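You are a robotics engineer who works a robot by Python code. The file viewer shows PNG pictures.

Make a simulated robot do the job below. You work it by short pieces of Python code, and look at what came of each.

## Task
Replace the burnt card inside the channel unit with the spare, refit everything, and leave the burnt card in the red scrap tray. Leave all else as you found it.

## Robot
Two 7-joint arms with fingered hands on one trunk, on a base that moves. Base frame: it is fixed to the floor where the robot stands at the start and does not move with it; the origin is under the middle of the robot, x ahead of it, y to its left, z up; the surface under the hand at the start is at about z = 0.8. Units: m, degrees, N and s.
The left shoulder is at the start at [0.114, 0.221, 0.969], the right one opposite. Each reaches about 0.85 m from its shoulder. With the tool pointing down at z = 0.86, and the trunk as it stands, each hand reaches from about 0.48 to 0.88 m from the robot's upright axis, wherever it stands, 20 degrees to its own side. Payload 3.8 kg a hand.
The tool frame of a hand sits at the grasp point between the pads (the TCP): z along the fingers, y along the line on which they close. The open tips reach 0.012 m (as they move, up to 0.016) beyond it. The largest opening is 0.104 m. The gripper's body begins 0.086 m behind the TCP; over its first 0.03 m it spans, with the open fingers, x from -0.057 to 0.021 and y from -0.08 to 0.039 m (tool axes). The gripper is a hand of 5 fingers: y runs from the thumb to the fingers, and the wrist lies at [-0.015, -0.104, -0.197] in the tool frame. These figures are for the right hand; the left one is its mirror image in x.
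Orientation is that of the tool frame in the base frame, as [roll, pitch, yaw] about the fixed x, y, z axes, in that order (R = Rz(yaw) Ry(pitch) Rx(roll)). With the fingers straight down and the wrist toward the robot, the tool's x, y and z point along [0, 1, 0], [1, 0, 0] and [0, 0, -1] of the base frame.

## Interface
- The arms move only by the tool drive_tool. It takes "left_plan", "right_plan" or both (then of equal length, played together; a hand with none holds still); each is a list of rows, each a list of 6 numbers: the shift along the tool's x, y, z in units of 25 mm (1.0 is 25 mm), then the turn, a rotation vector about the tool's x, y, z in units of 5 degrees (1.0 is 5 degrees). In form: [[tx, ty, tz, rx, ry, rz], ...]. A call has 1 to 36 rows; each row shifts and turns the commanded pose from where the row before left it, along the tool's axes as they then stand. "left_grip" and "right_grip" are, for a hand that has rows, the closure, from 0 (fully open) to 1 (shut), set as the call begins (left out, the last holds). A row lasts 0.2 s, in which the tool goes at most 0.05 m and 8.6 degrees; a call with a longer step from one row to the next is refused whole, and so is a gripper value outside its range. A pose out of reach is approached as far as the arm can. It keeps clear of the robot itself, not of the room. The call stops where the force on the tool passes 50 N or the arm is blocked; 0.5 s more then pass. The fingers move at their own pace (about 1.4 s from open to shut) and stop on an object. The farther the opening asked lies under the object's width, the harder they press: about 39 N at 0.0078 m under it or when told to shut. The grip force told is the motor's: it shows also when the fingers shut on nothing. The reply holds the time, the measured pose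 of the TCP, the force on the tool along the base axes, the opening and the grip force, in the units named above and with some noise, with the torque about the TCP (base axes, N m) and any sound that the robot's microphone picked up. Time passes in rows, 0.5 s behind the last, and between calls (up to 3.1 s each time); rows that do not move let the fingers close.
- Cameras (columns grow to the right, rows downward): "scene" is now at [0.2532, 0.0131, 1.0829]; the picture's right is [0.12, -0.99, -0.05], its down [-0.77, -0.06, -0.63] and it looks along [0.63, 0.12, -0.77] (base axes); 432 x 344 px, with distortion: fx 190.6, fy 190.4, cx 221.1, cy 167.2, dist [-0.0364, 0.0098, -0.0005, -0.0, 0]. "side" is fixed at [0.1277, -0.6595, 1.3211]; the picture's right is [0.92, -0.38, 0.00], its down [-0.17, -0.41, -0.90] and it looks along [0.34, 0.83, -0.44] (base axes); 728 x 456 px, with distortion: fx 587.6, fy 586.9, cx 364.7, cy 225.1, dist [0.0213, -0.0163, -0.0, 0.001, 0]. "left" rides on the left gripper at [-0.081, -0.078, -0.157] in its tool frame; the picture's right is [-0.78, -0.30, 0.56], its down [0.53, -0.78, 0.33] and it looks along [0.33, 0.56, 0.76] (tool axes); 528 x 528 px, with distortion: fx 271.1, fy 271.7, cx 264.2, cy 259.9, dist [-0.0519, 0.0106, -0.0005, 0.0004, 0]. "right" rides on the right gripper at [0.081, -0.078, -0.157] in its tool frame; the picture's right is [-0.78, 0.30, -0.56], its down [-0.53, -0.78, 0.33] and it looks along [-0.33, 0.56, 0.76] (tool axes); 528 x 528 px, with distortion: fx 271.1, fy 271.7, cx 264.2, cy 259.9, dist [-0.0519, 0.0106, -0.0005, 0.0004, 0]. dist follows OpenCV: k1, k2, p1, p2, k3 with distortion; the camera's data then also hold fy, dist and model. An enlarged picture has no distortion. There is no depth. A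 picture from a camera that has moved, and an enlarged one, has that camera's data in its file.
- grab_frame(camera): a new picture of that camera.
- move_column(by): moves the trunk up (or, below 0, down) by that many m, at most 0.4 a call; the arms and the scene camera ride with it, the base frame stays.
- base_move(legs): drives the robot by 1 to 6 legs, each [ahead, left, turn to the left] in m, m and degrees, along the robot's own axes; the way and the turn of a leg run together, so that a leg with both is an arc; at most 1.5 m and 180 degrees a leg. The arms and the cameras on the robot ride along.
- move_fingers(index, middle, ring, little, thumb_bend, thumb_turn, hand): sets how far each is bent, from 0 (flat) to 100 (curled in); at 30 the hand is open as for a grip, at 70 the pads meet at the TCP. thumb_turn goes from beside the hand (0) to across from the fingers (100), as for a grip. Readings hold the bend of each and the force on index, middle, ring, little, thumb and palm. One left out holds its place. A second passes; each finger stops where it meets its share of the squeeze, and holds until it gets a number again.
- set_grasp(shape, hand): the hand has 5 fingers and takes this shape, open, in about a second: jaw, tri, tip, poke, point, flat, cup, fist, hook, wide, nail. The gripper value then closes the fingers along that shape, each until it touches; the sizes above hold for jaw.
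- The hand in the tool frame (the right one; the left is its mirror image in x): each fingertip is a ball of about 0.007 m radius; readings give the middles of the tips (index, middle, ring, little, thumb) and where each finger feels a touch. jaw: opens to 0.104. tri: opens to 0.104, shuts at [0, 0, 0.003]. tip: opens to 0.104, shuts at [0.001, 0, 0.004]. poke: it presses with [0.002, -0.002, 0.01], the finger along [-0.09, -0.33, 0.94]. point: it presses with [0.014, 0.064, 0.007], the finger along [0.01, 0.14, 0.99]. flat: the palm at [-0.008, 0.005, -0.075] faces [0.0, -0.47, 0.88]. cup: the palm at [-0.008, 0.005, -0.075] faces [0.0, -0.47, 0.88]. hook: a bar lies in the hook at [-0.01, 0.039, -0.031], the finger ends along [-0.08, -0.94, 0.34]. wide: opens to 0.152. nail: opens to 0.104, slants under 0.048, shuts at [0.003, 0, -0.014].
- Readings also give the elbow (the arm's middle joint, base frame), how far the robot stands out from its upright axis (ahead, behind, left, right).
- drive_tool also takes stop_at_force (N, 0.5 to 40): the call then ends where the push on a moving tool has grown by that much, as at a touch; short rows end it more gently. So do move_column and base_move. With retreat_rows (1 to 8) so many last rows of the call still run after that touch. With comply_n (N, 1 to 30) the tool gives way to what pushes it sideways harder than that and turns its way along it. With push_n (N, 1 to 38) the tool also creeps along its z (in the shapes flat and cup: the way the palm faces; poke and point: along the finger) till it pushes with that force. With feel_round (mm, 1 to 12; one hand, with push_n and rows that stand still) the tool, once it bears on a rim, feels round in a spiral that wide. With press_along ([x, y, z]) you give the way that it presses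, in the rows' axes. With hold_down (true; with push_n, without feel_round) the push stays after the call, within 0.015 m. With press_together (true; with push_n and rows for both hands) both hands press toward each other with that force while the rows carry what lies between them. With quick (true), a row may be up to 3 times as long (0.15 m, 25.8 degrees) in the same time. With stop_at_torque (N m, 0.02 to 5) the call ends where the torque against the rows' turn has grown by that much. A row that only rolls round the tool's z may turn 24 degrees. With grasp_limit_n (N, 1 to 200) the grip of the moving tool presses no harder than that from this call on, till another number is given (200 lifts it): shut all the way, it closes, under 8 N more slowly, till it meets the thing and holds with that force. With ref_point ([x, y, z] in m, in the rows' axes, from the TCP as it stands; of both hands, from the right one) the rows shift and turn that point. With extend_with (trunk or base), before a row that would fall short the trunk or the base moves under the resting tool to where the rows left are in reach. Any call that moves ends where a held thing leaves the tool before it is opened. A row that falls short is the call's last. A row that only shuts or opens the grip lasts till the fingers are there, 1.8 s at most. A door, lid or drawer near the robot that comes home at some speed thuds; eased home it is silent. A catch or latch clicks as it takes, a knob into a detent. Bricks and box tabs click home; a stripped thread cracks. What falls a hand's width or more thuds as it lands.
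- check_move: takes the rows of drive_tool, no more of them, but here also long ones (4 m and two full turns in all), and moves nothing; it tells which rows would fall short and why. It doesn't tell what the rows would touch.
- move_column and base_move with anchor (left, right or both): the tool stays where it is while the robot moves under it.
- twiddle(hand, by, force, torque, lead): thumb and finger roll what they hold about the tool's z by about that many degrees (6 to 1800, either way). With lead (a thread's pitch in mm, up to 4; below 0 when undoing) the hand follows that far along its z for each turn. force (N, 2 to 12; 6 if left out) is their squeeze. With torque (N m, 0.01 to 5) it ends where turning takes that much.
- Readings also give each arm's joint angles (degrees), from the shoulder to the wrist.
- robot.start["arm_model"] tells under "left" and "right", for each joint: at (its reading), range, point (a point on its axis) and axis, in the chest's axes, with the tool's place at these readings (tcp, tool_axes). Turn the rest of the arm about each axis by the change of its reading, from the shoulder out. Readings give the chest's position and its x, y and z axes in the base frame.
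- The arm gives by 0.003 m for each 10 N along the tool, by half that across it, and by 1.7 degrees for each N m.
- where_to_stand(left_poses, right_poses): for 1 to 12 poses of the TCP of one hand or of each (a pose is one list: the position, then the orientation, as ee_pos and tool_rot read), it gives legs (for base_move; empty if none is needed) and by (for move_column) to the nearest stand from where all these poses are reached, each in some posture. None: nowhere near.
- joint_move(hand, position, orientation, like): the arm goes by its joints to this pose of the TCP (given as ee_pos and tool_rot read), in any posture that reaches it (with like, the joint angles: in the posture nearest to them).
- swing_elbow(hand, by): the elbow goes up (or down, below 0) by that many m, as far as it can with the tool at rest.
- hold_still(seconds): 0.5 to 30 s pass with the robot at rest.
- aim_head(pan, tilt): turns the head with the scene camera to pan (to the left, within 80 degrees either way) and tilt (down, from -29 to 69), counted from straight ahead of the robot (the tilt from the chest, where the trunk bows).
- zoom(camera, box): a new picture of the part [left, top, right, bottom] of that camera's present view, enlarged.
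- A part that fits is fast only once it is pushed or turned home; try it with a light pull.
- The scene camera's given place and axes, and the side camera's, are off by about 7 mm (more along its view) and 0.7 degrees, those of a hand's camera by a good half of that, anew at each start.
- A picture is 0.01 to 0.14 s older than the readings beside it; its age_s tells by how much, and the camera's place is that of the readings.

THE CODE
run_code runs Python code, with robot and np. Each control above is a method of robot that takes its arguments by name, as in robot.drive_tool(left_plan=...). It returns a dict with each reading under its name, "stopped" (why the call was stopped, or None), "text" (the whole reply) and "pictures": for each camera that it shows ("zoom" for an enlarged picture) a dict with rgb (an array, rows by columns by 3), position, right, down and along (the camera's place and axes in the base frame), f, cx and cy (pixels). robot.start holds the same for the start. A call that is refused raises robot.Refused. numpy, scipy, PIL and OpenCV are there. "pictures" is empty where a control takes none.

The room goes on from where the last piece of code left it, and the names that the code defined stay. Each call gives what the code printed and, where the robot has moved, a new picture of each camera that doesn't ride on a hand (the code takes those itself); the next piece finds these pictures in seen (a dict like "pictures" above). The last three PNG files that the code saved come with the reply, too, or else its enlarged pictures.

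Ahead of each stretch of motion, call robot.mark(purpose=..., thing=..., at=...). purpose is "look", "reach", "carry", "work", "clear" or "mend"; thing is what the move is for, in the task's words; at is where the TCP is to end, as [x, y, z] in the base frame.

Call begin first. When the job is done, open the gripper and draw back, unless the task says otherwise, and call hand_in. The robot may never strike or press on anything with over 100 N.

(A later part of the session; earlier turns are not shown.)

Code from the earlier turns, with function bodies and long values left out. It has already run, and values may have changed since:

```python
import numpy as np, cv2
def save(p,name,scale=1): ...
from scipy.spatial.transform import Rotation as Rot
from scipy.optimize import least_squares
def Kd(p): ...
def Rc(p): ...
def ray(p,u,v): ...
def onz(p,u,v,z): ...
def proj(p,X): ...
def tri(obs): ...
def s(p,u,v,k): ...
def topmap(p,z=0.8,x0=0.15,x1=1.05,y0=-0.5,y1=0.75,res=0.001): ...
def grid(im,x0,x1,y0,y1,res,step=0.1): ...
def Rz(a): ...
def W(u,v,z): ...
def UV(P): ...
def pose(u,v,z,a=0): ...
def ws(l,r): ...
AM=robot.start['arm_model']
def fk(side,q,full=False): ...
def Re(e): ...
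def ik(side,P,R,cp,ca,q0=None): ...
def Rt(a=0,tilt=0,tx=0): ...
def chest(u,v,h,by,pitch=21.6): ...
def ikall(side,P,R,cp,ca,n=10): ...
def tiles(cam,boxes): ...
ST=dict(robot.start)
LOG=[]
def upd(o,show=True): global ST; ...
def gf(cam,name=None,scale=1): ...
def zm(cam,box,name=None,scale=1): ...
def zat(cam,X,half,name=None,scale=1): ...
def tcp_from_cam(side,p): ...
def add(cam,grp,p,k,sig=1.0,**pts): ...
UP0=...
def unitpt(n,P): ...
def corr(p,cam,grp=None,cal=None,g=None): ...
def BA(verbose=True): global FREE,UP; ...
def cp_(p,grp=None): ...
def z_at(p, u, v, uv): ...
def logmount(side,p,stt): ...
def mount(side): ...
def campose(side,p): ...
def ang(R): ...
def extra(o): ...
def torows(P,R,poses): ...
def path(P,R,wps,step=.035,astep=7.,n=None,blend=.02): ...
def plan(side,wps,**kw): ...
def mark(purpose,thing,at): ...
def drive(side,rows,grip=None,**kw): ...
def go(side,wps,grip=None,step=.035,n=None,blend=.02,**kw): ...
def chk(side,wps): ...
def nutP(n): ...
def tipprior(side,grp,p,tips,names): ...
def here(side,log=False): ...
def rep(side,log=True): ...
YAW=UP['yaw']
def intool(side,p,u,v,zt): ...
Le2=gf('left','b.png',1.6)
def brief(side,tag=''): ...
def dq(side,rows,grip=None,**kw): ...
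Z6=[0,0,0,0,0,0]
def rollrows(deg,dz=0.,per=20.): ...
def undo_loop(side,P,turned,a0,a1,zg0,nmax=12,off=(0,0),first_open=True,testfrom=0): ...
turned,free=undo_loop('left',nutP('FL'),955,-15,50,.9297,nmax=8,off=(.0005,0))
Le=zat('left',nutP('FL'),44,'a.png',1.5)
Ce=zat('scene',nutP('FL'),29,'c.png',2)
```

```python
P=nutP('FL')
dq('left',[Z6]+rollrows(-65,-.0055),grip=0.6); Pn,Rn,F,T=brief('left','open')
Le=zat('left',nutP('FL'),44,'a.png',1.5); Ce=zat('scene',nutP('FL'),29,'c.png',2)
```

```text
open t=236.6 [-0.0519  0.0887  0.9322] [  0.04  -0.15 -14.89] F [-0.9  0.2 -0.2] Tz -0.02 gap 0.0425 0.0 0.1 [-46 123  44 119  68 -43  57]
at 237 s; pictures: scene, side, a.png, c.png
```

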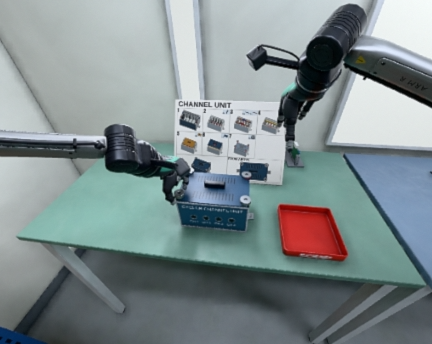

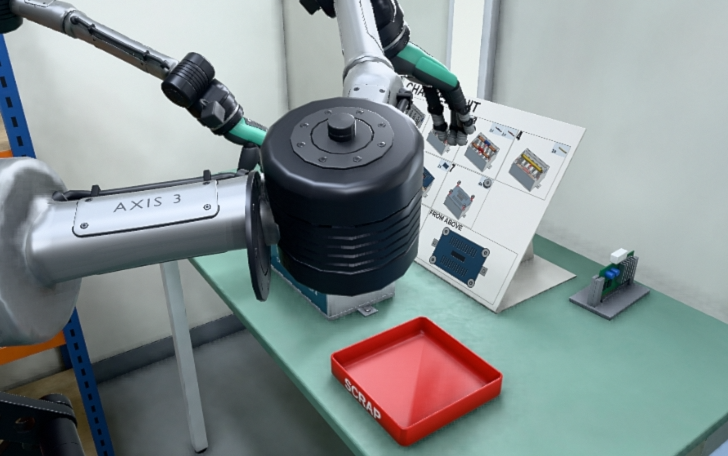

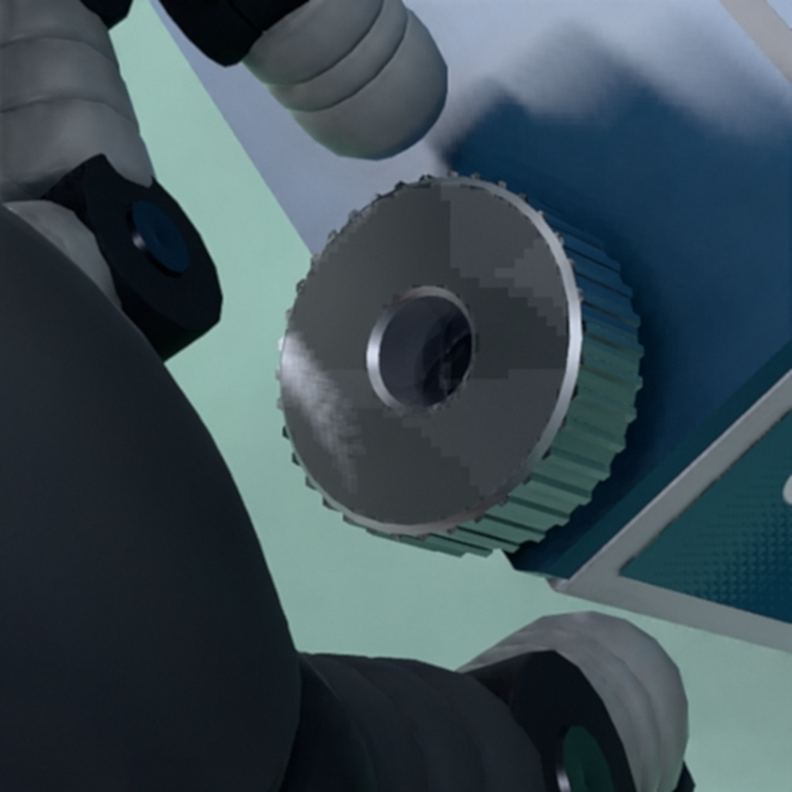

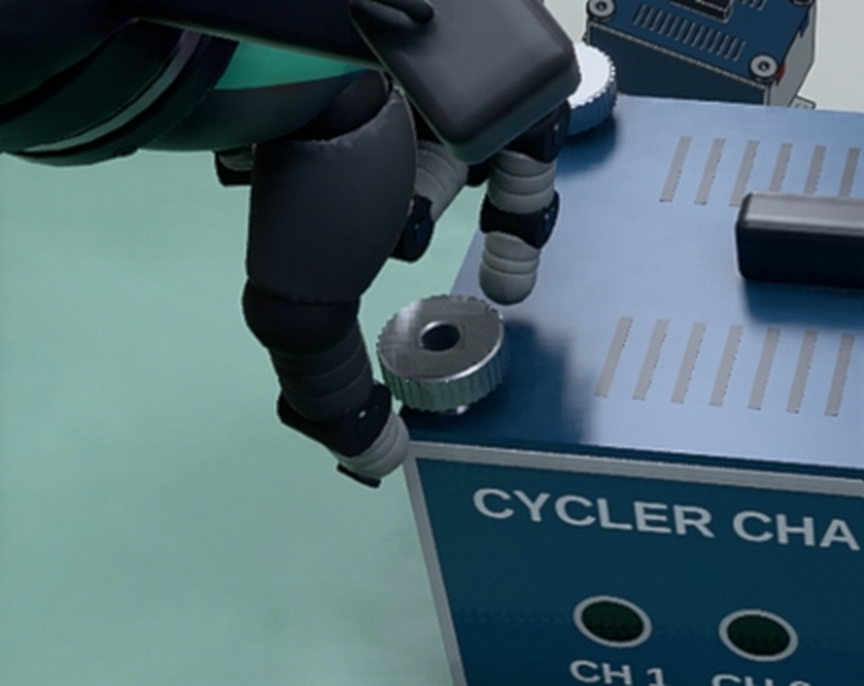

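```python
PITCH=.0011
def undo_loop(side,P,turned,a0,a1,zg0,nmax=12,is_open=True,testfrom=0,err=np.zeros(3),up=.003,off=(0,0),last_open=False):
    "strokes a0->a1; zg0: grip height at zero turns"
    global UPLAST
    for i in range(nmax):
        if not is_open:
            Pn,Rn=here(side)
            rows=rollrows(a0-a1,-UPLAST+(a1-a0)/360*PITCH+err[2]); rows[0][0],rows[0][1]=(Rn.T@np.array([err[0],err[1],0]))[:2]/.025
            dq(side,[Z6]+rows,grip=0.6)
            if ST['stopped']: brief(side,'open'); return turned,False
        Pn,Rn=here(side,True); tgt=np.array([P[0],P[1],zg0+turned/360*PITCH])+Rz(YAW)@[off[0],off[1],0]; err=.4*(tgt-Pn); e0=np.round((UV(Pn)-UV(tgt))*1e3,1)
        test=turned+(a1-a0)>=testfrom; UPLAST=up if test else .0003
        dq(side,[Z6]+rollrows(a1-a0,UPLAST)+([Z6,Z6,Z6] if test else []),grip=1.0,grasp_limit_n=9); turned+=a1-a0; is_open=False
        Pn,Rn,F,T=brief(side,'%d %s'%(turned,e0))
        if ST['stopped'] or ST[side+'_finger_gap']<.017: return turned,False
        if test and F[2]>-.8: return turned,True
    return turned,False
turned,free=undo_loop('left',nutP('FL'),1475,-15,50,.9290,nmax=9,off=(.0008,0),up=.0025)
print(turned,free)
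Le=zat('left',nutP('FL'),44,'a.png',1.5); Ce=zat('scene',nutP('FL'),29,'c.png',2)
```

```text
1540 [-1.6  0.4 -1.2] t=239.3 [-0.0496  0.089   0.9343] [-0.23 -0.19 49.85] F [ 2.3  1.9 -3.4] Tz -0.01 gap 0.0212 8.7 6.7 [-52 144  52 112  73 -83 124] 
1605 [ 1.3 -0.6  0.9] t=244.6 [-0.0507  0.0893  0.9365] [-0.1  -0.23 49.76] F [ 0.8  2.1 -1.3] Tz -0.02 gap 0.0194 9.5 6.7 [-52 145  52 112  74 -82 123] 
1670 [ 0.6 -0.7  1.1] t=249.7 [-0.0512  0.0894  0.9355] [ 0.01 -0.3  49.91] F [1.3 1.9 0.4] Tz -0.05 gap 0.0226 8.5 6.0 [-51 145  51 112  74 -83 124] 
1670 True
at 250 s; pictures: scene, side, a.png, c.png
```

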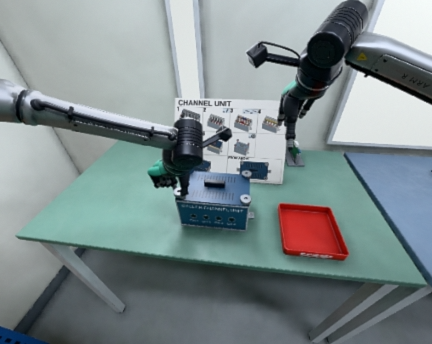

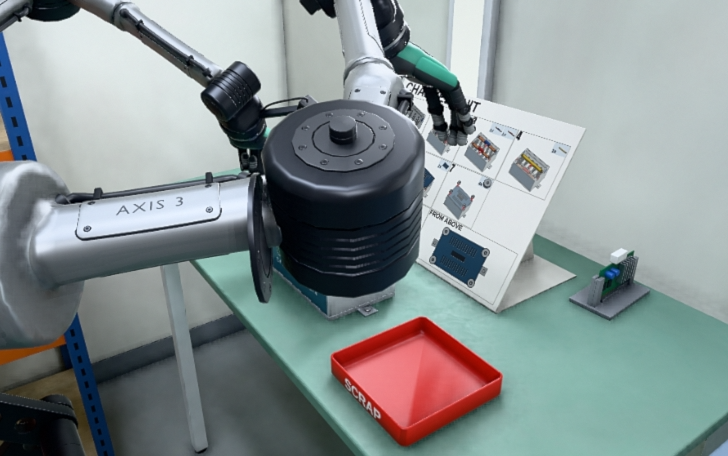

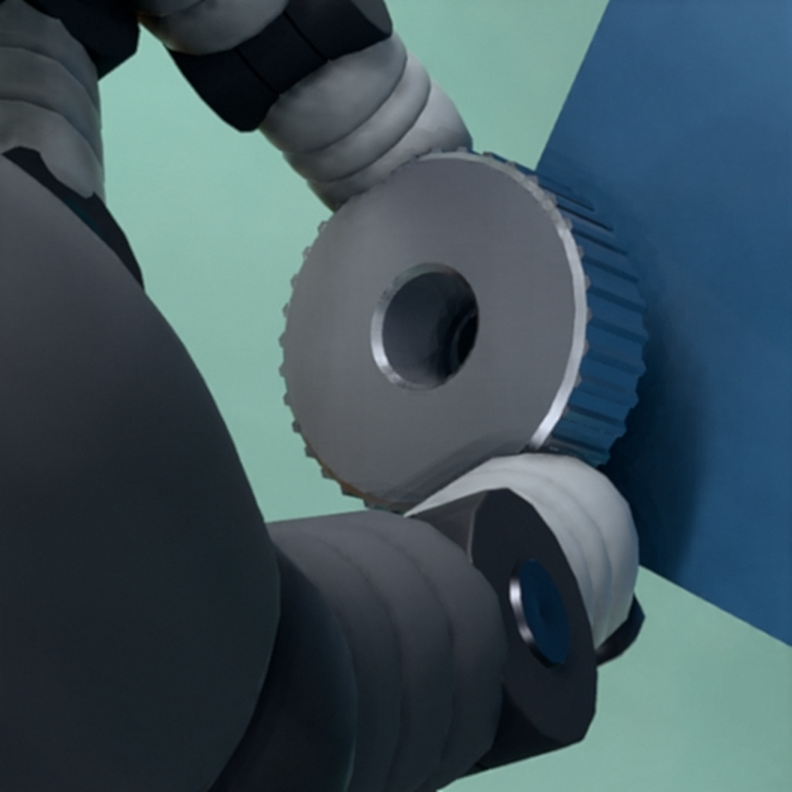

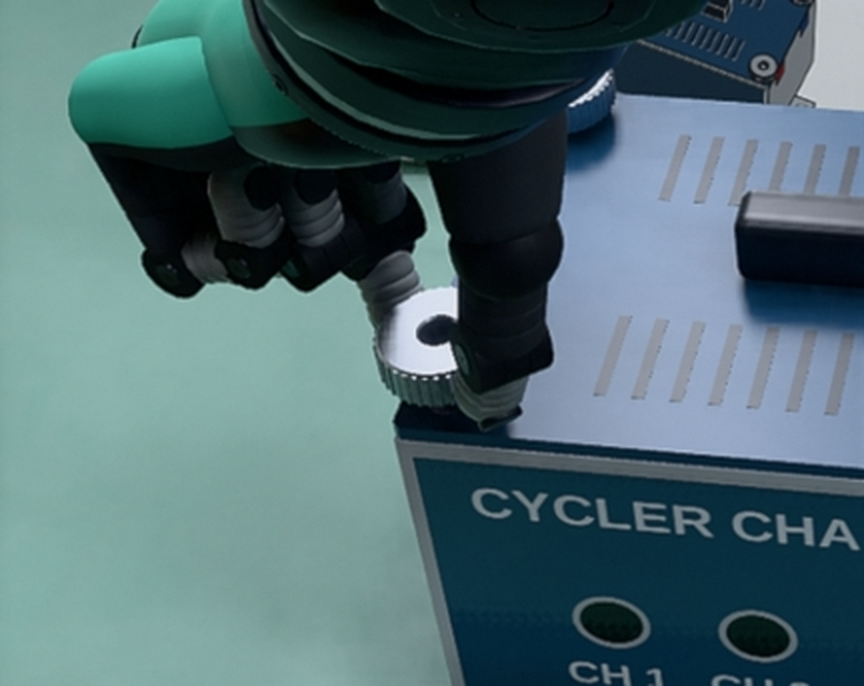

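```python
mark('carry','front left thumb nut',W(.07,.23,.816))
dq('left',[[0,0,-.08,0,0,0]]*3+[[0,0,-.16,0,0,0]]*2,stop_at_force=3); brief('left','lift')
Le=zat('left',nutP('FL')+[0,0,.015],50,'a.png',1.5); Ce=zat('scene',nutP('FL'),29,'c.png',2)
```

```text
lift t=251.2 [-0.0508  0.088   0.9496] [ 0.02 -0.25 49.88] F [-0.2 -0.2 -1. ] Tz -0.03 gap 0.0238 7.0 7.0 [-49 144  52 112  76 -83 122]
at 251 s; pictures: scene, side, a.png, c.png
```

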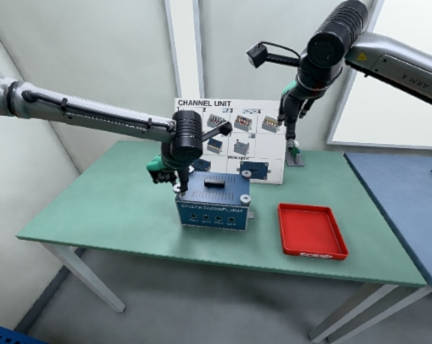

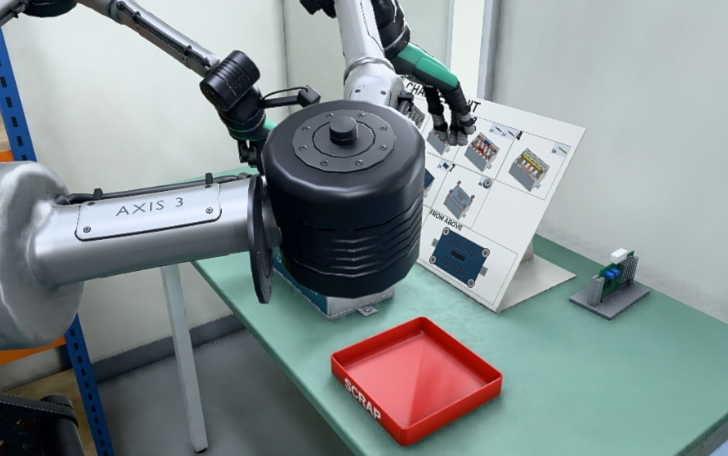

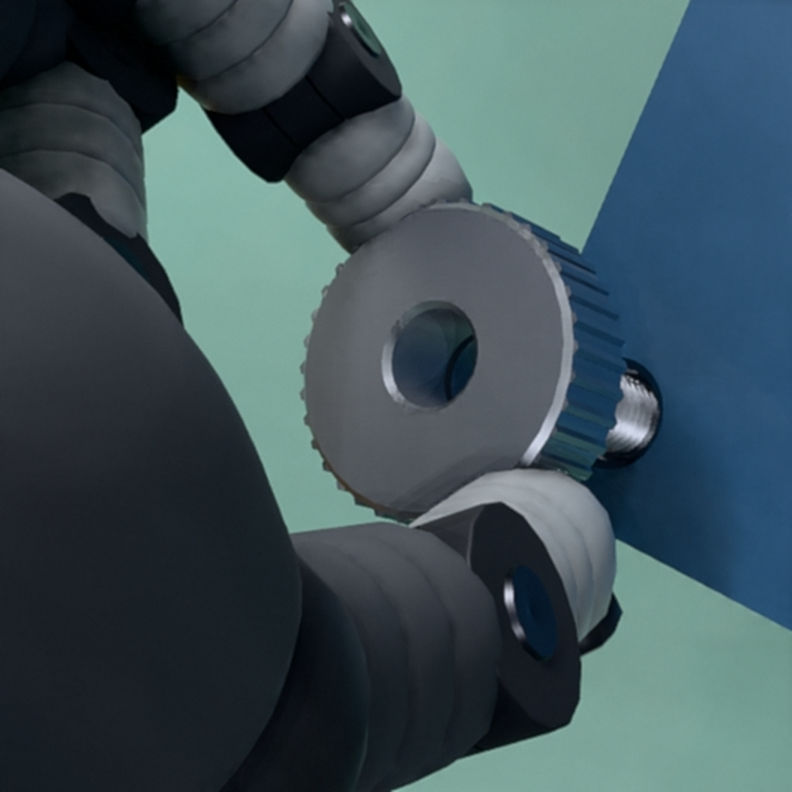

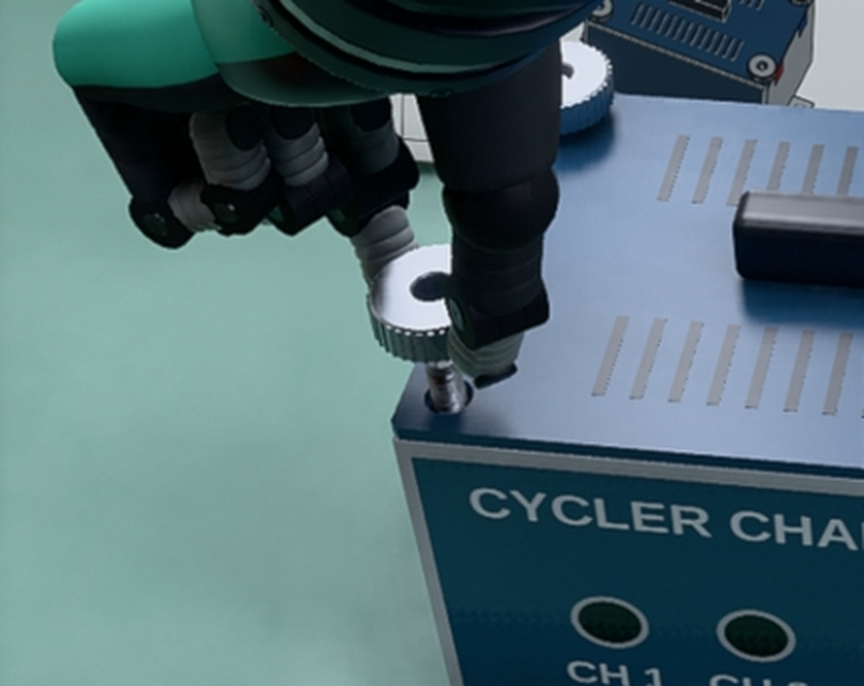

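```python
SPOT={'FL':(.08,.28),'BL':(.08,.22)}
u,v=SPOT['FL']; mark('carry','front left thumb nut',W(u,v,.813))
wps=[(W(-.05,.095,.97),Rt(48)),(W(u-.03,v-.06,.965),Rt(12)),(W(u,v,.90),Rt(0)),(W(u,v,.826),Rt(0))]
o=go('left',wps,blend=.03)
Le=zat('left',here('left')[0],50,'a.png',1.5); Ce=zat('scene',W(u,v,.82),29,'c.png',2)
```

```text
>> left_touch: [[0.0019, 0.0117, 0.0046], -, -, -, [-0.0021, -0.0139, 0.0028]] | left joints allow a turn about the tool's z of: [0.0, 0.0]
left t=254.3 at [0.0807 0.28   0.826 ] read- [-0.  -0.3  0. ] fk- [-0.7 -0.1 -0.3] att [-0.07 -0.06 -0.06] F [ 0.3  0.5 -0.5] T [0.01 0.03 0.03] gap 0.0226 9.2 [7.0, 0.0, 0.1, 0.0, 7.0, 0.1] q [-64 133  36  73  98 -21  27] stop None
at 254 s; pictures: scene, side, a.png, c.png
```

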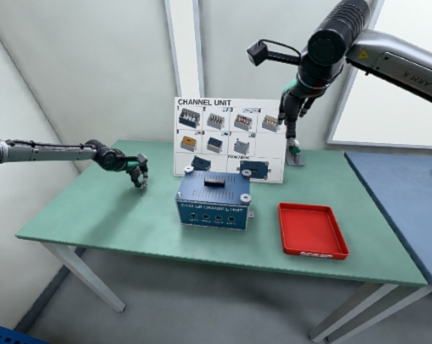

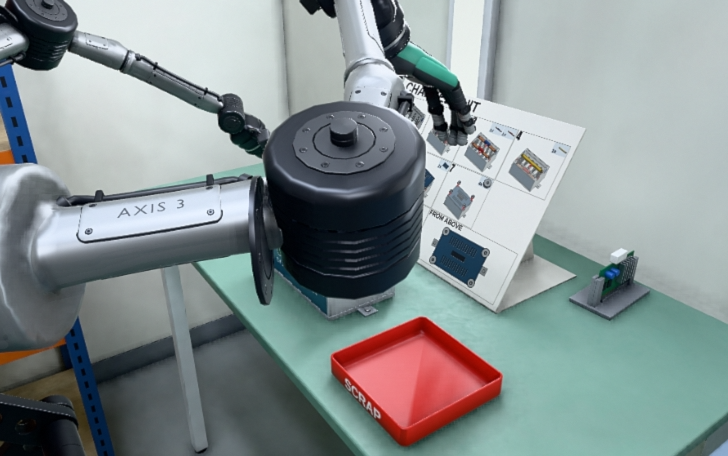

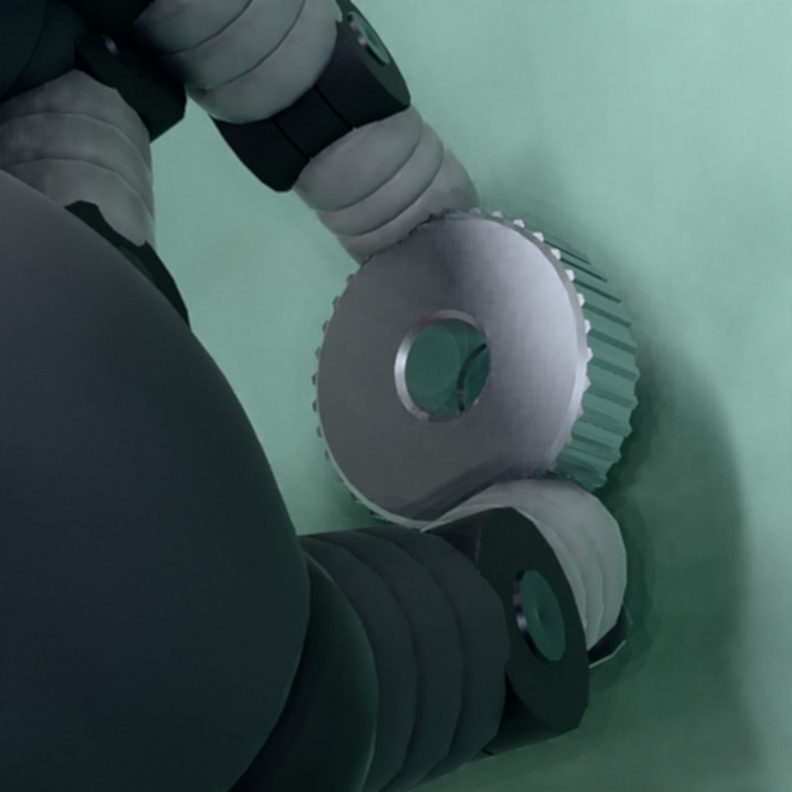

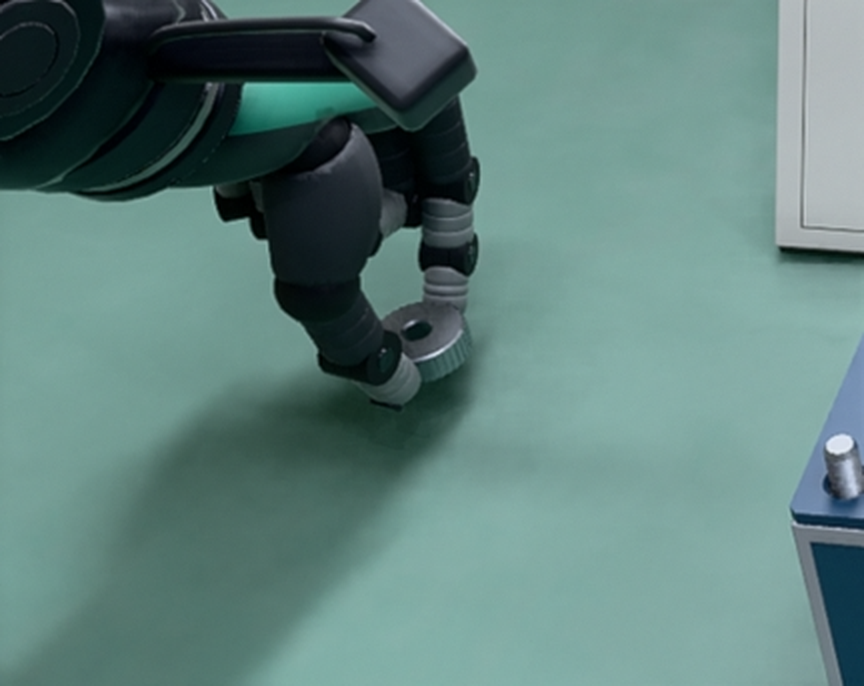

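```python
dq('left',[[0,0,.16,0,0,0]]*2+[[0,0,.08,0,0,0]]*6,stop_at_force=2.5); Pn,Rn,F,T=brief('left','touch'); print(ST.get('left_touch'))
PUT={'FL':Pn.copy()}
Le=zat('left',Pn,50,'a.png',1.5)
```

```text
>> stopped in row 7 (left hand): the force on the tool changed by as much as was asked; the commanded pose now lies on the row's line, as far along as the tool got
touch t=256.3 [0.0794 0.2796 0.8129] [-0.06  0.   -0.07] F [-0.5  0.3  1. ] Tz 0.03 gap 0.0242 7.4 7.5 [-67 135  35  71 101 -19  26] stopped in row 7 (left hand): the force on the tool changed by as much as was asked; the commanded pose now lies on the row's line, as far along as the tool got
[[0.0006, 0.0104, 0.0041], None, None, None, [-0.0012, -0.0151, 0.0032]]
at 256 s; pictures: scene, side, a.png
```

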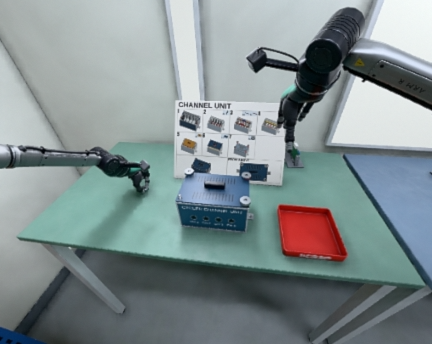

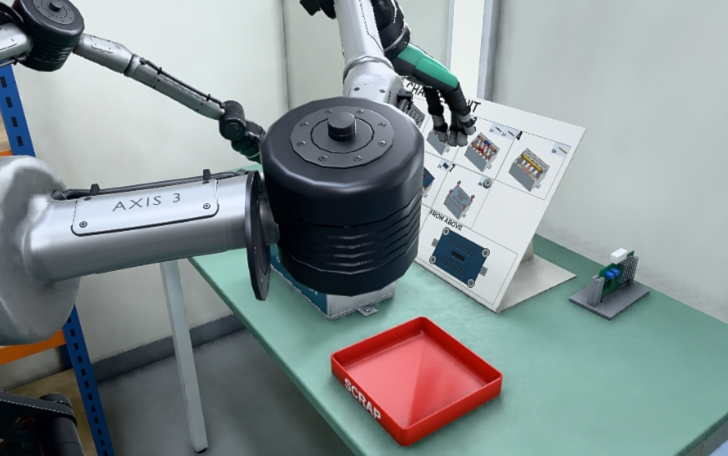

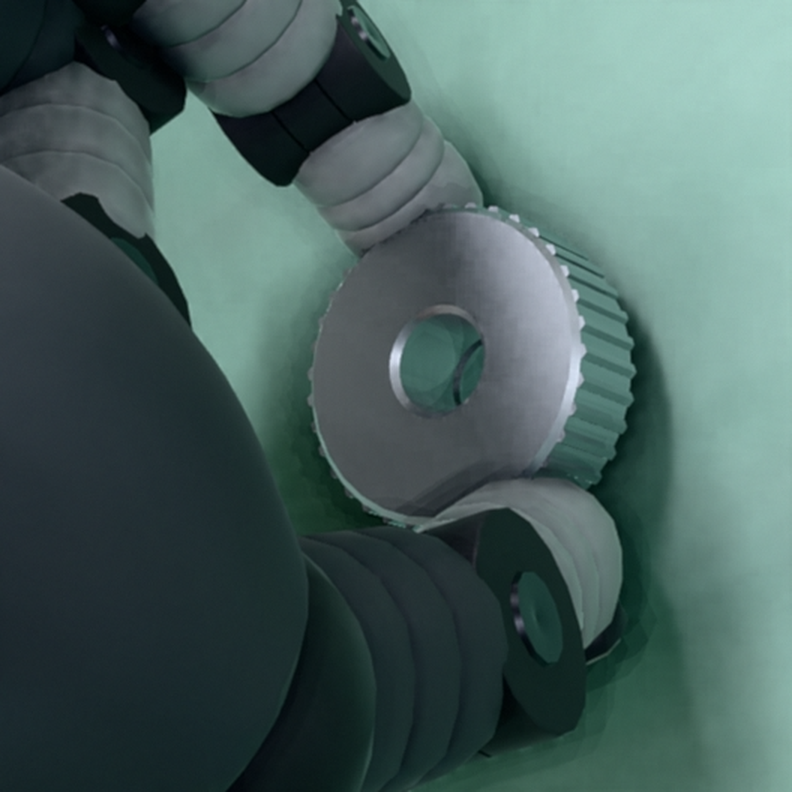

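```python
def chestnow(): return np.array(ST['chest position']),np.array(ST['chest axes']).T
def jpath(side,q0,q1,n=9):
    CP,CA=chestnow()
    for t in np.linspace(0,1,n):
        q=np.array(q0)*(1-t)+np.array(q1)*t; p,R,pts=fk(side,q,True); print('   ',np.round(UV(CP+CA@p),3),'elbow',np.round(UV(CP+CA@pts[3]),2),'z-axis',np.round(Rz(YAW).T@CA@R[:,2],2))
mark('clear','front left thumb nut',W(.06,.26,.98))
Pn,Rn=here('left')
rows=[Z6]+torows(Pn,Rn,path(Pn,Rn,[(Pn+[0,0,.05],Rn),(W(.04,.25,.99),Rt(0))]))
drive('left',rows,grip=0.58)
CP,CA=chestnow()
qq,e,mg,el=ik('left',nutP('BL')+[0,0,.06],Rt(-85),CP,CA,[80,40,-64,68,99,-73,-50]); print(np.round(qq),e,mg,UV(el))
jpath('left',ST['left_joint angles'],qq)
Ce=zat('scene',W(.08,.28,.81),29,'c.png',2)
```

```text
>> left joints allow a turn about the tool's z of: [80.0, -100.0]
left t=259.3 at [0.0414 0.2514 0.9893] read- [-0.2  0.1  0.3] fk- [-1.3 -0.   2. ] att [-0.11 -0.1  -0.01] F [ 0.   0.5 -0.2] T [-0.   -0.01  0.04] gap 0.0438 0.1 [0.0, 0.0, 0.1, 0.1, 0.0, 0.0] q [-36 127  30  92  98 -38  31] stop None
[ 91.  34. -71.  54. 110. -84. -66.] 0.0004317340338268145 30.601340908733036 [-0.261   0.2653  1.1418]
    [0.04  0.251 0.991] elbow [-0.37  0.35  1.28] z-axis [ 0. -0. -1.]
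    [0.002 0.394 1.022] elbow [-0.43  0.38  1.27] z-axis [ 0.01  0.04 -1.  ]
    [-0.052  0.476  1.004] elbow [-0.47  0.41  1.22] z-axis [-0.02 -0.01 -1.  ]
    [-0.083  0.492  0.953] elbow [-0.49  0.41  1.17] z-axis [-0.06 -0.13 -0.99]
    [-0.078  0.449  0.9  ] elbow [-0.47  0.41  1.12] z-axis [-0.1  -0.24 -0.97]
    [-0.045  0.367  0.874] elbow [-0.43  0.39  1.08] z-axis [-0.15 -0.29 -0.94]
    [-0.003  0.267  0.884] elbow [-0.37  0.36  1.07] z-axis [-0.17 -0.26 -0.95]
    [0.031 0.169 0.927] elbow [-0.31  0.32  1.09] z-axis [-0.13 -0.16 -0.98]
    [0.051 0.088 0.992] elbow [-0.26  0.27  1.14] z-axis [ 0.  0. -1.]
at 259 s; pictures: scene, side, c.png
```

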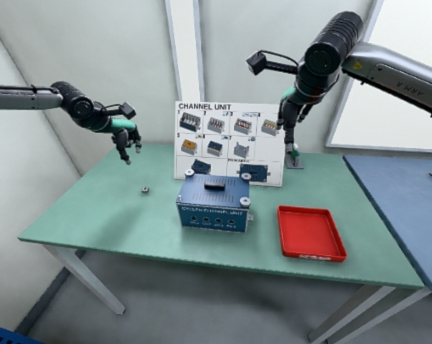

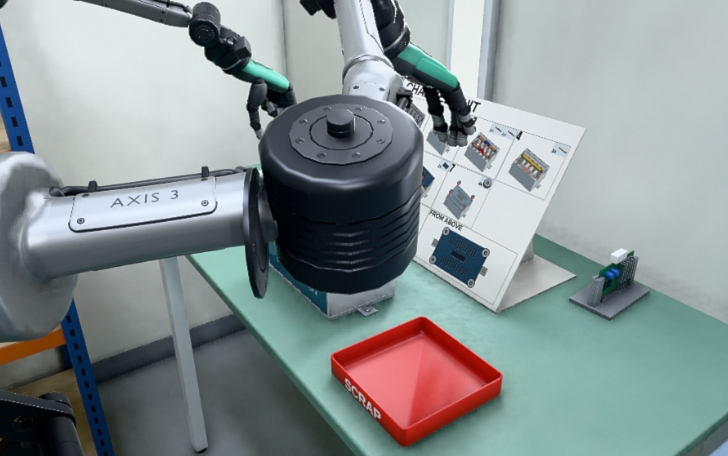

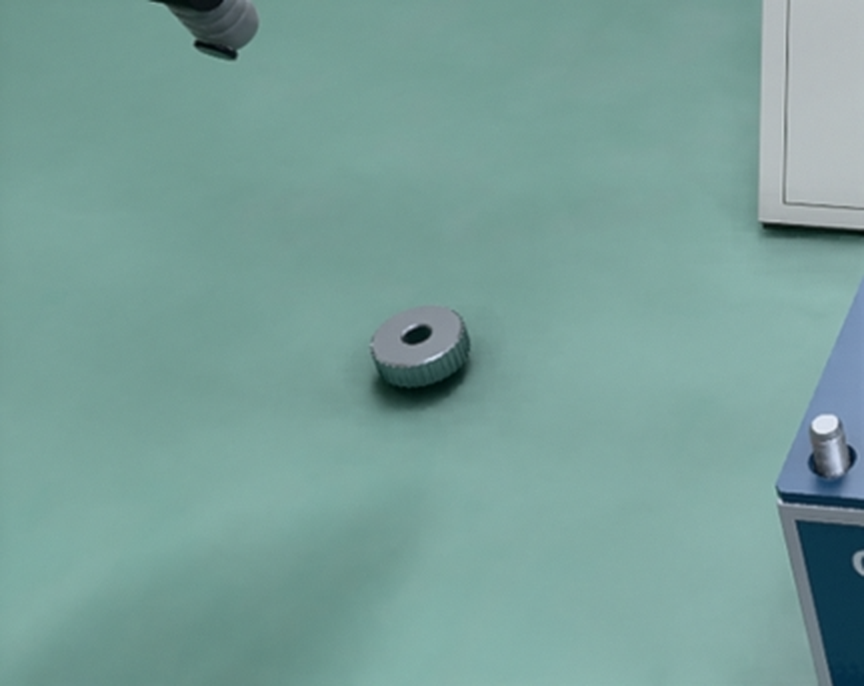

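```python
print(ST['trunk travel left (down, up)'],UV(ST['chest position']),UV(ST['right_ee_pos']),ST['right_joint angles'])
def ik2(side,P,R,q0,elz):
    CP,CA=chestnow(); rg=np.array(AM[side]['range']);pc=CA.T@(np.array(P)-CP);Rc_=CA.T@R
    def f(q):
        p,Rr,pts=fk(side,q,True)
        return np.r_[(p-pc)*1000,Rot.from_matrix(Rc_.T@Rr).as_rotvec()*300,((CP+CA@pts[3])[2]-elz)*100]
    r=least_squares(f,np.clip(q0,rg[:,0]+1,rg[:,1]-1),bounds=(rg[:,0],rg[:,1]),max_nfev=80,x_scale=50); return r.x,np.linalg.norm(r.fun[:6])
def dev(side,q0,q1):
    CP,CA=chestnow(); T_=np.linspace(0,1,21); X=np.array([CP+CA@fk(side,np.array(q0)*(1-t)+np.array(q1)*t)[0] for t in T_])
    d=X[-1]-X[0]; s_=np.clip((X-X[0])@d/(d@d),0,1); return round(np.linalg.norm(X-X[0]-s_[:,None]*d,axis=1).max(),3),round(X[:,2].min(),3),round(np.linalg.norm(np.diff(X,axis=0),axis=1).sum(),2)
for a in (-85,-45,0):
  for elz in (1.05,1.12,1.2):
    q1,e=ik2('left',nutP('BL')+[0,0,.08],Rt(a),qq,elz); print(a,elz,np.round(q1),round(e,1),dev('left',ST['left_joint angles'],q1))
```

```text
[-0.234, 0.222] [-0.5545 -0.0993  1.165 ] [ 0.029  -0.1697  1.0788] [99.4, 31.4, -73.5, 92.0, -119.4, 88.0, -123.2]
-85 1.05 [  73.    6.    3.   54.   42. -115.  -72.] 0.3 (np.float64(0.331), np.float64(0.883), np.float64(0.96))
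-85 1.12 [ 85.  30. -51.  54.  95. -93. -63.] 0.0 (np.float64(0.278), np.float64(0.889), np.float64(0.82))
-85 1.2 [ 108.   35. -101.   54.  135.  -77.  -71.] 0.0 (np.float64(0.266), np.float64(0.863), np.float64(0.81))
-45 1.05 [ 66.  32. -30.  81.  65. -87. -18.] 0.0 (np.float64(0.231), np.float64(0.917), np.float64(0.7))
-45 1.12 [ 83.  45. -61.  81.  86. -71. -14.] 0.0 (np.float64(0.221), np.float64(0.927), np.float64(0.67))
-45 1.2 [109.  48. -99.  81. 107. -55. -16.] 0.0 (np.float64(0.221), np.float64(0.919), np.float64(0.68))
0 1.05 [ 66.  34. -39.  94.  40. -92.  34.] 0.0 (np.float64(0.226), np.float64(0.903), np.float64(0.69))
0 1.12 [ 84.  45. -64.  94.  55. -80.  44.] 0.0 (np.float64(0.217), np.float64(0.914), np.float64(0.66))
0 1.2 [109.  47. -97.  94.  70. -66.  52.] 0.0 (np.float64(0.215), np.float64(0.913), np.float64(0.67))
at 259 s; pictures: none, as the robot has not moved
```

```python
def eul(R): return [float(x) for x in Rot.from_matrix(R).as_euler('xyz',degrees=True)]
P=nutP('BL'); mark('reach','back left thumb nut',P+[0,0,-.003])
try:
    o=upd(robot.joint_move(hand='left',position=[float(x) for x in P+[0,0,.09]],orientation=eul(Rt(-50)),like=[83,45,-61,81,86,-71,-14]),False); extra(o); rep('left')
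    Lg=gf('left','a.png',1.5); Lg1=zat('left',W(0,.04,.92),120,'b.png',1.8)
except robot.Refused as e: print(e)
```

```text
left t=263.4 at [0.051  0.0884 1.0218] read- [-0.4  0.2  0.5] fk- [ 0.4 -1.   1.2] att [  0.15   0.22 -50.04] F [ 0.1 -0.2  0.4] T [ 0.01  0.01 -0.03] gap 0.0438 0.1 [0.1, 0.0, 0.0, 0.0, 0.0, 0.0] q [ 83  43 -57  79  87 -75 -20] stop None
at 263 s; pictures: scene, side, a.png, b.png
```

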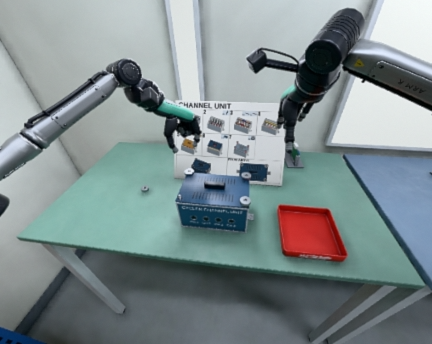

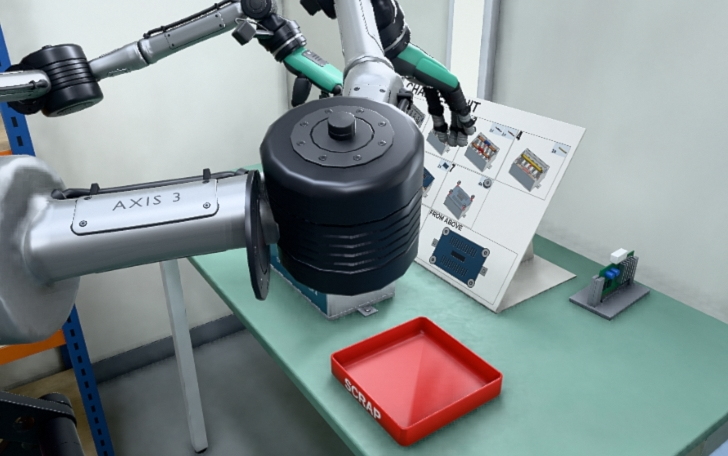

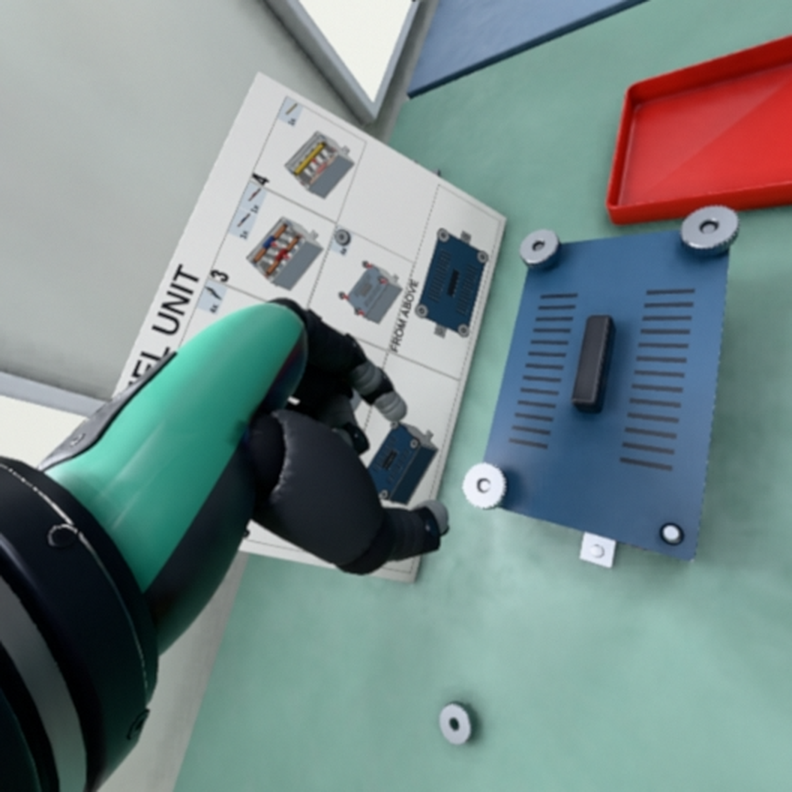

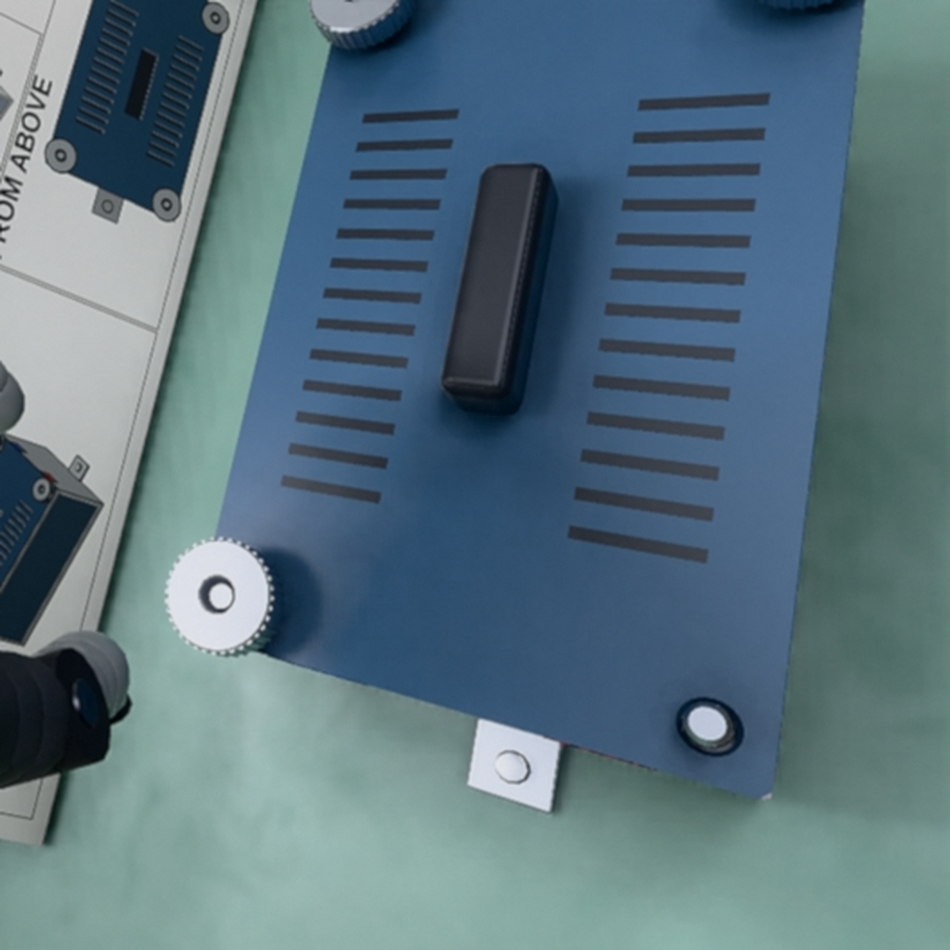

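```python
add('left','Lg',Lg1,1.8,nBL=(217,594),sBLf=(282,482),sBLn=(381,497),sFLf=(569,532),sFLn=(708,556),sBRf=(363,118),sBRn=(458,114),sFRf=(639,105),sFRn=(769,99),tabL=(512,766))
add('left','Lg',Lg,1.5,.8,nBR=(539,246),nFR=(710,227),shTR=(260,73),shBR=(506,217),shBL=(415,582))
add('left','Le',Le2,1.6,.8,nBL=(528,286),sBLf=(603,318),sBLn=(582,369),sFLf=(541,459),sFLn=(521,515),shBL=(517,255))
UP0.update(UP); BA(); U0=np.array([UP['x'],UP['y'],0]); YAW=UP['yaw']
P=nutP('BL'); G=P+[0,0,-.0025]
chk('left',[(G+[0,0,.03],Rt(-85)),(G,Rt(-85)),(G,Rt(-50)),(G,Rt(-10)),(G,Rt(25)),(G,Rt(35))])
print(proj(corr(Lg1,'left','Lg'),W(-UP['a'],UP['b'],.9286))*1.8)
```

```text
{'x': (np.float64(0.3928), np.float64(0.0005)), 'y': (np.float64(0.1443), np.float64(0.0005)), 'yaw': (np.float64(11.9873), np.float64(0.1313)), 'a': (np.float64(0.0511), np.float64(0.0001)), 'b': (np.float64(0.0883), np.float64(0.0002)), 'zn': (np.float64(0.9321), np.float64(0.0005)), 'zl': (np.float64(0.9171), np.float64(0.0005)), 's1': (np.float64(0.0213), np.float64(0.0001)), 's2': (np.float64(0.0471), np.float64(0.0001)), 'sv': (np.float64(0.0543), np.float64(0.0001)), 'lu': (np.float64(0.0), np.float64(0.0001)), 'lv': (np.float64(0.0), np.float64(0.0001)), 'lyaw': (np.float64(0.0272), np.float64(0.0728)), 'tv': (np.float64(0.1116), np.float64(0.0004)), 'tz': (np.float64(0.8078), np.float64(0.0011)), 'chu': (np.float64(-0.0627), np.float64(0.0003)), 'chz': (np.float64(0.8547), np.float64(0.0006)), 'chv': (np.float64(0.036), np.float64(0.0002))}
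left [-2.7  3.5 -0.9] [-0.23 -0.67 -0.07] +- [0.7 0.7 0.8]
right [ 0.6 -0.   1.6] [ 0.13  0.09 -0.29] +- [1.2 1.2 1.1]
scene [-10.8  -4.2  11.7] [-0.59  0.73  0.34] +- [1. 1. 1.]
side [-1.4  0.3  0.7] [ 0.09 -0.04  0.64] +- [2.8 2.7 2.5]
C0 [ 0.4 -0.1 -0.3] [-0.02  0.01 -0.03]
Ca [-0.2 -0.   0.1] [-0.01 -0.   -0.  ]
Cb [-0.2  0.2  0. ] [0.02 0.01 0.01]
L0 [ 0.6  0.8 -0.1] [ 0.06 -0.03  0.03]
La [ 0.  -0.1 -0.5] [-0.01  0.07  0.02]
Lb [0.  0.  0.6] [-0.01 -0.04  0.01]
Le [-0.2 -0.5 -0.1] [-0.02  0.01  0.  ]
Lg [-0.4 -0.3  0.2] [-0.02 -0.02 -0.03]
R0 [-0.2  0.1 -0.3] [-0.01  0.02  0.01]
Ra [ 0.3 -0.1  0.3] [ 0.   -0.03  0.01]
rms 0.5608794156439527 [('S', 'shTR', array([1.8, 3. ])), ('Lg', 'shTR', array([-1.2, -2.7])), ('Le', 'sFLf', array([2.5, 0. ]))]
every row is in reach
left fingertips at the last pose, as now bent (base frame): [[0.444, 0.262, 0.926], [0.415, 0.244, 0.977], [0.401, 0.253, 0.986], [0.392, 0.26, 0.992], [0.404, 0.219, 0.927]]
[[705.8604 721.4249]]
at 263 s; pictures: scene, side
```

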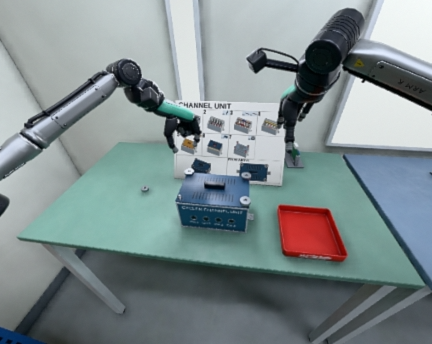

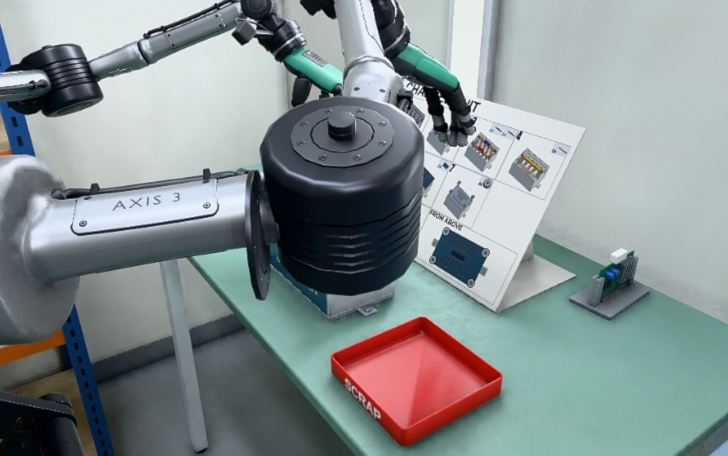

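```python
G=nutP('BL')+[0,0,-.0023]
mark('reach','back left thumb nut',G)
go('left',[(G+[0,0,.03],Rt(-85)),(G+[0,0,.008],Rt(-85))],blend=.012)
go('left',[(G,Rt(-85))],n=3,stop_at_force=4)
Lh=zat('left',G,50,'a.png',1.5)
mark('work','back left thumb nut',G)
dq('left',[Z6]+[[0,0,0,0,0,-.4]]*6,grip=1.0,grasp_limit_n=12,stop_at_torque=0.12); brief('left','crack'); print(ST['left_ft_torque'])
Lh2=zat('left',G,50,'b.png',1.5)
```

```text
>> left joints allow a turn about the tool's z of: [20.0, -200.0]
left t=265.6 at [0.0507 0.0872 0.937 ] read- [-0.9  0.2  0.3] fk- [0.2 0.1 1. ] att [ -0.18  -0.41 -85.06] F [0.9 0.3 0.7] T [-0.03 -0.03  0.02] gap 0.0438 0.0 [0.0, 0.0, 0.0, 0.0, 0.0, 0.1] q [ 79  32 -55  55  97 -86 -68] stop None
  >> left joints allow a turn about the tool's z of: [20.0, -200.0]
left t=266.4 at [0.0514 0.0889 0.9311] read- [-0.1  0.4 -0.3] fk- [ 0.3 -0.7  0.2] att [  0.28   0.08 -84.99] F [-0.4 -0.6  0. ] T [-0.01  0.01  0.02] gap 0.0438 0.1 [0.0, 0.0, 0.0, 0.0, 0.0, 0.1] q [ 78  32 -55  55  97 -86 -68] stop None
crack t=270.1 [0.052  0.0885 0.9301] [ -0.03   0.36 -73.1 ] F [-0.1 -0.8  0.2] Tz -0.03 gap 0.0242 9.3 8.9 [ 77  37 -57  64  96 -78 -54] 
[0.02, 0.04, -0.03]
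at 270 s; pictures: scene, side, a.png, b.png
```

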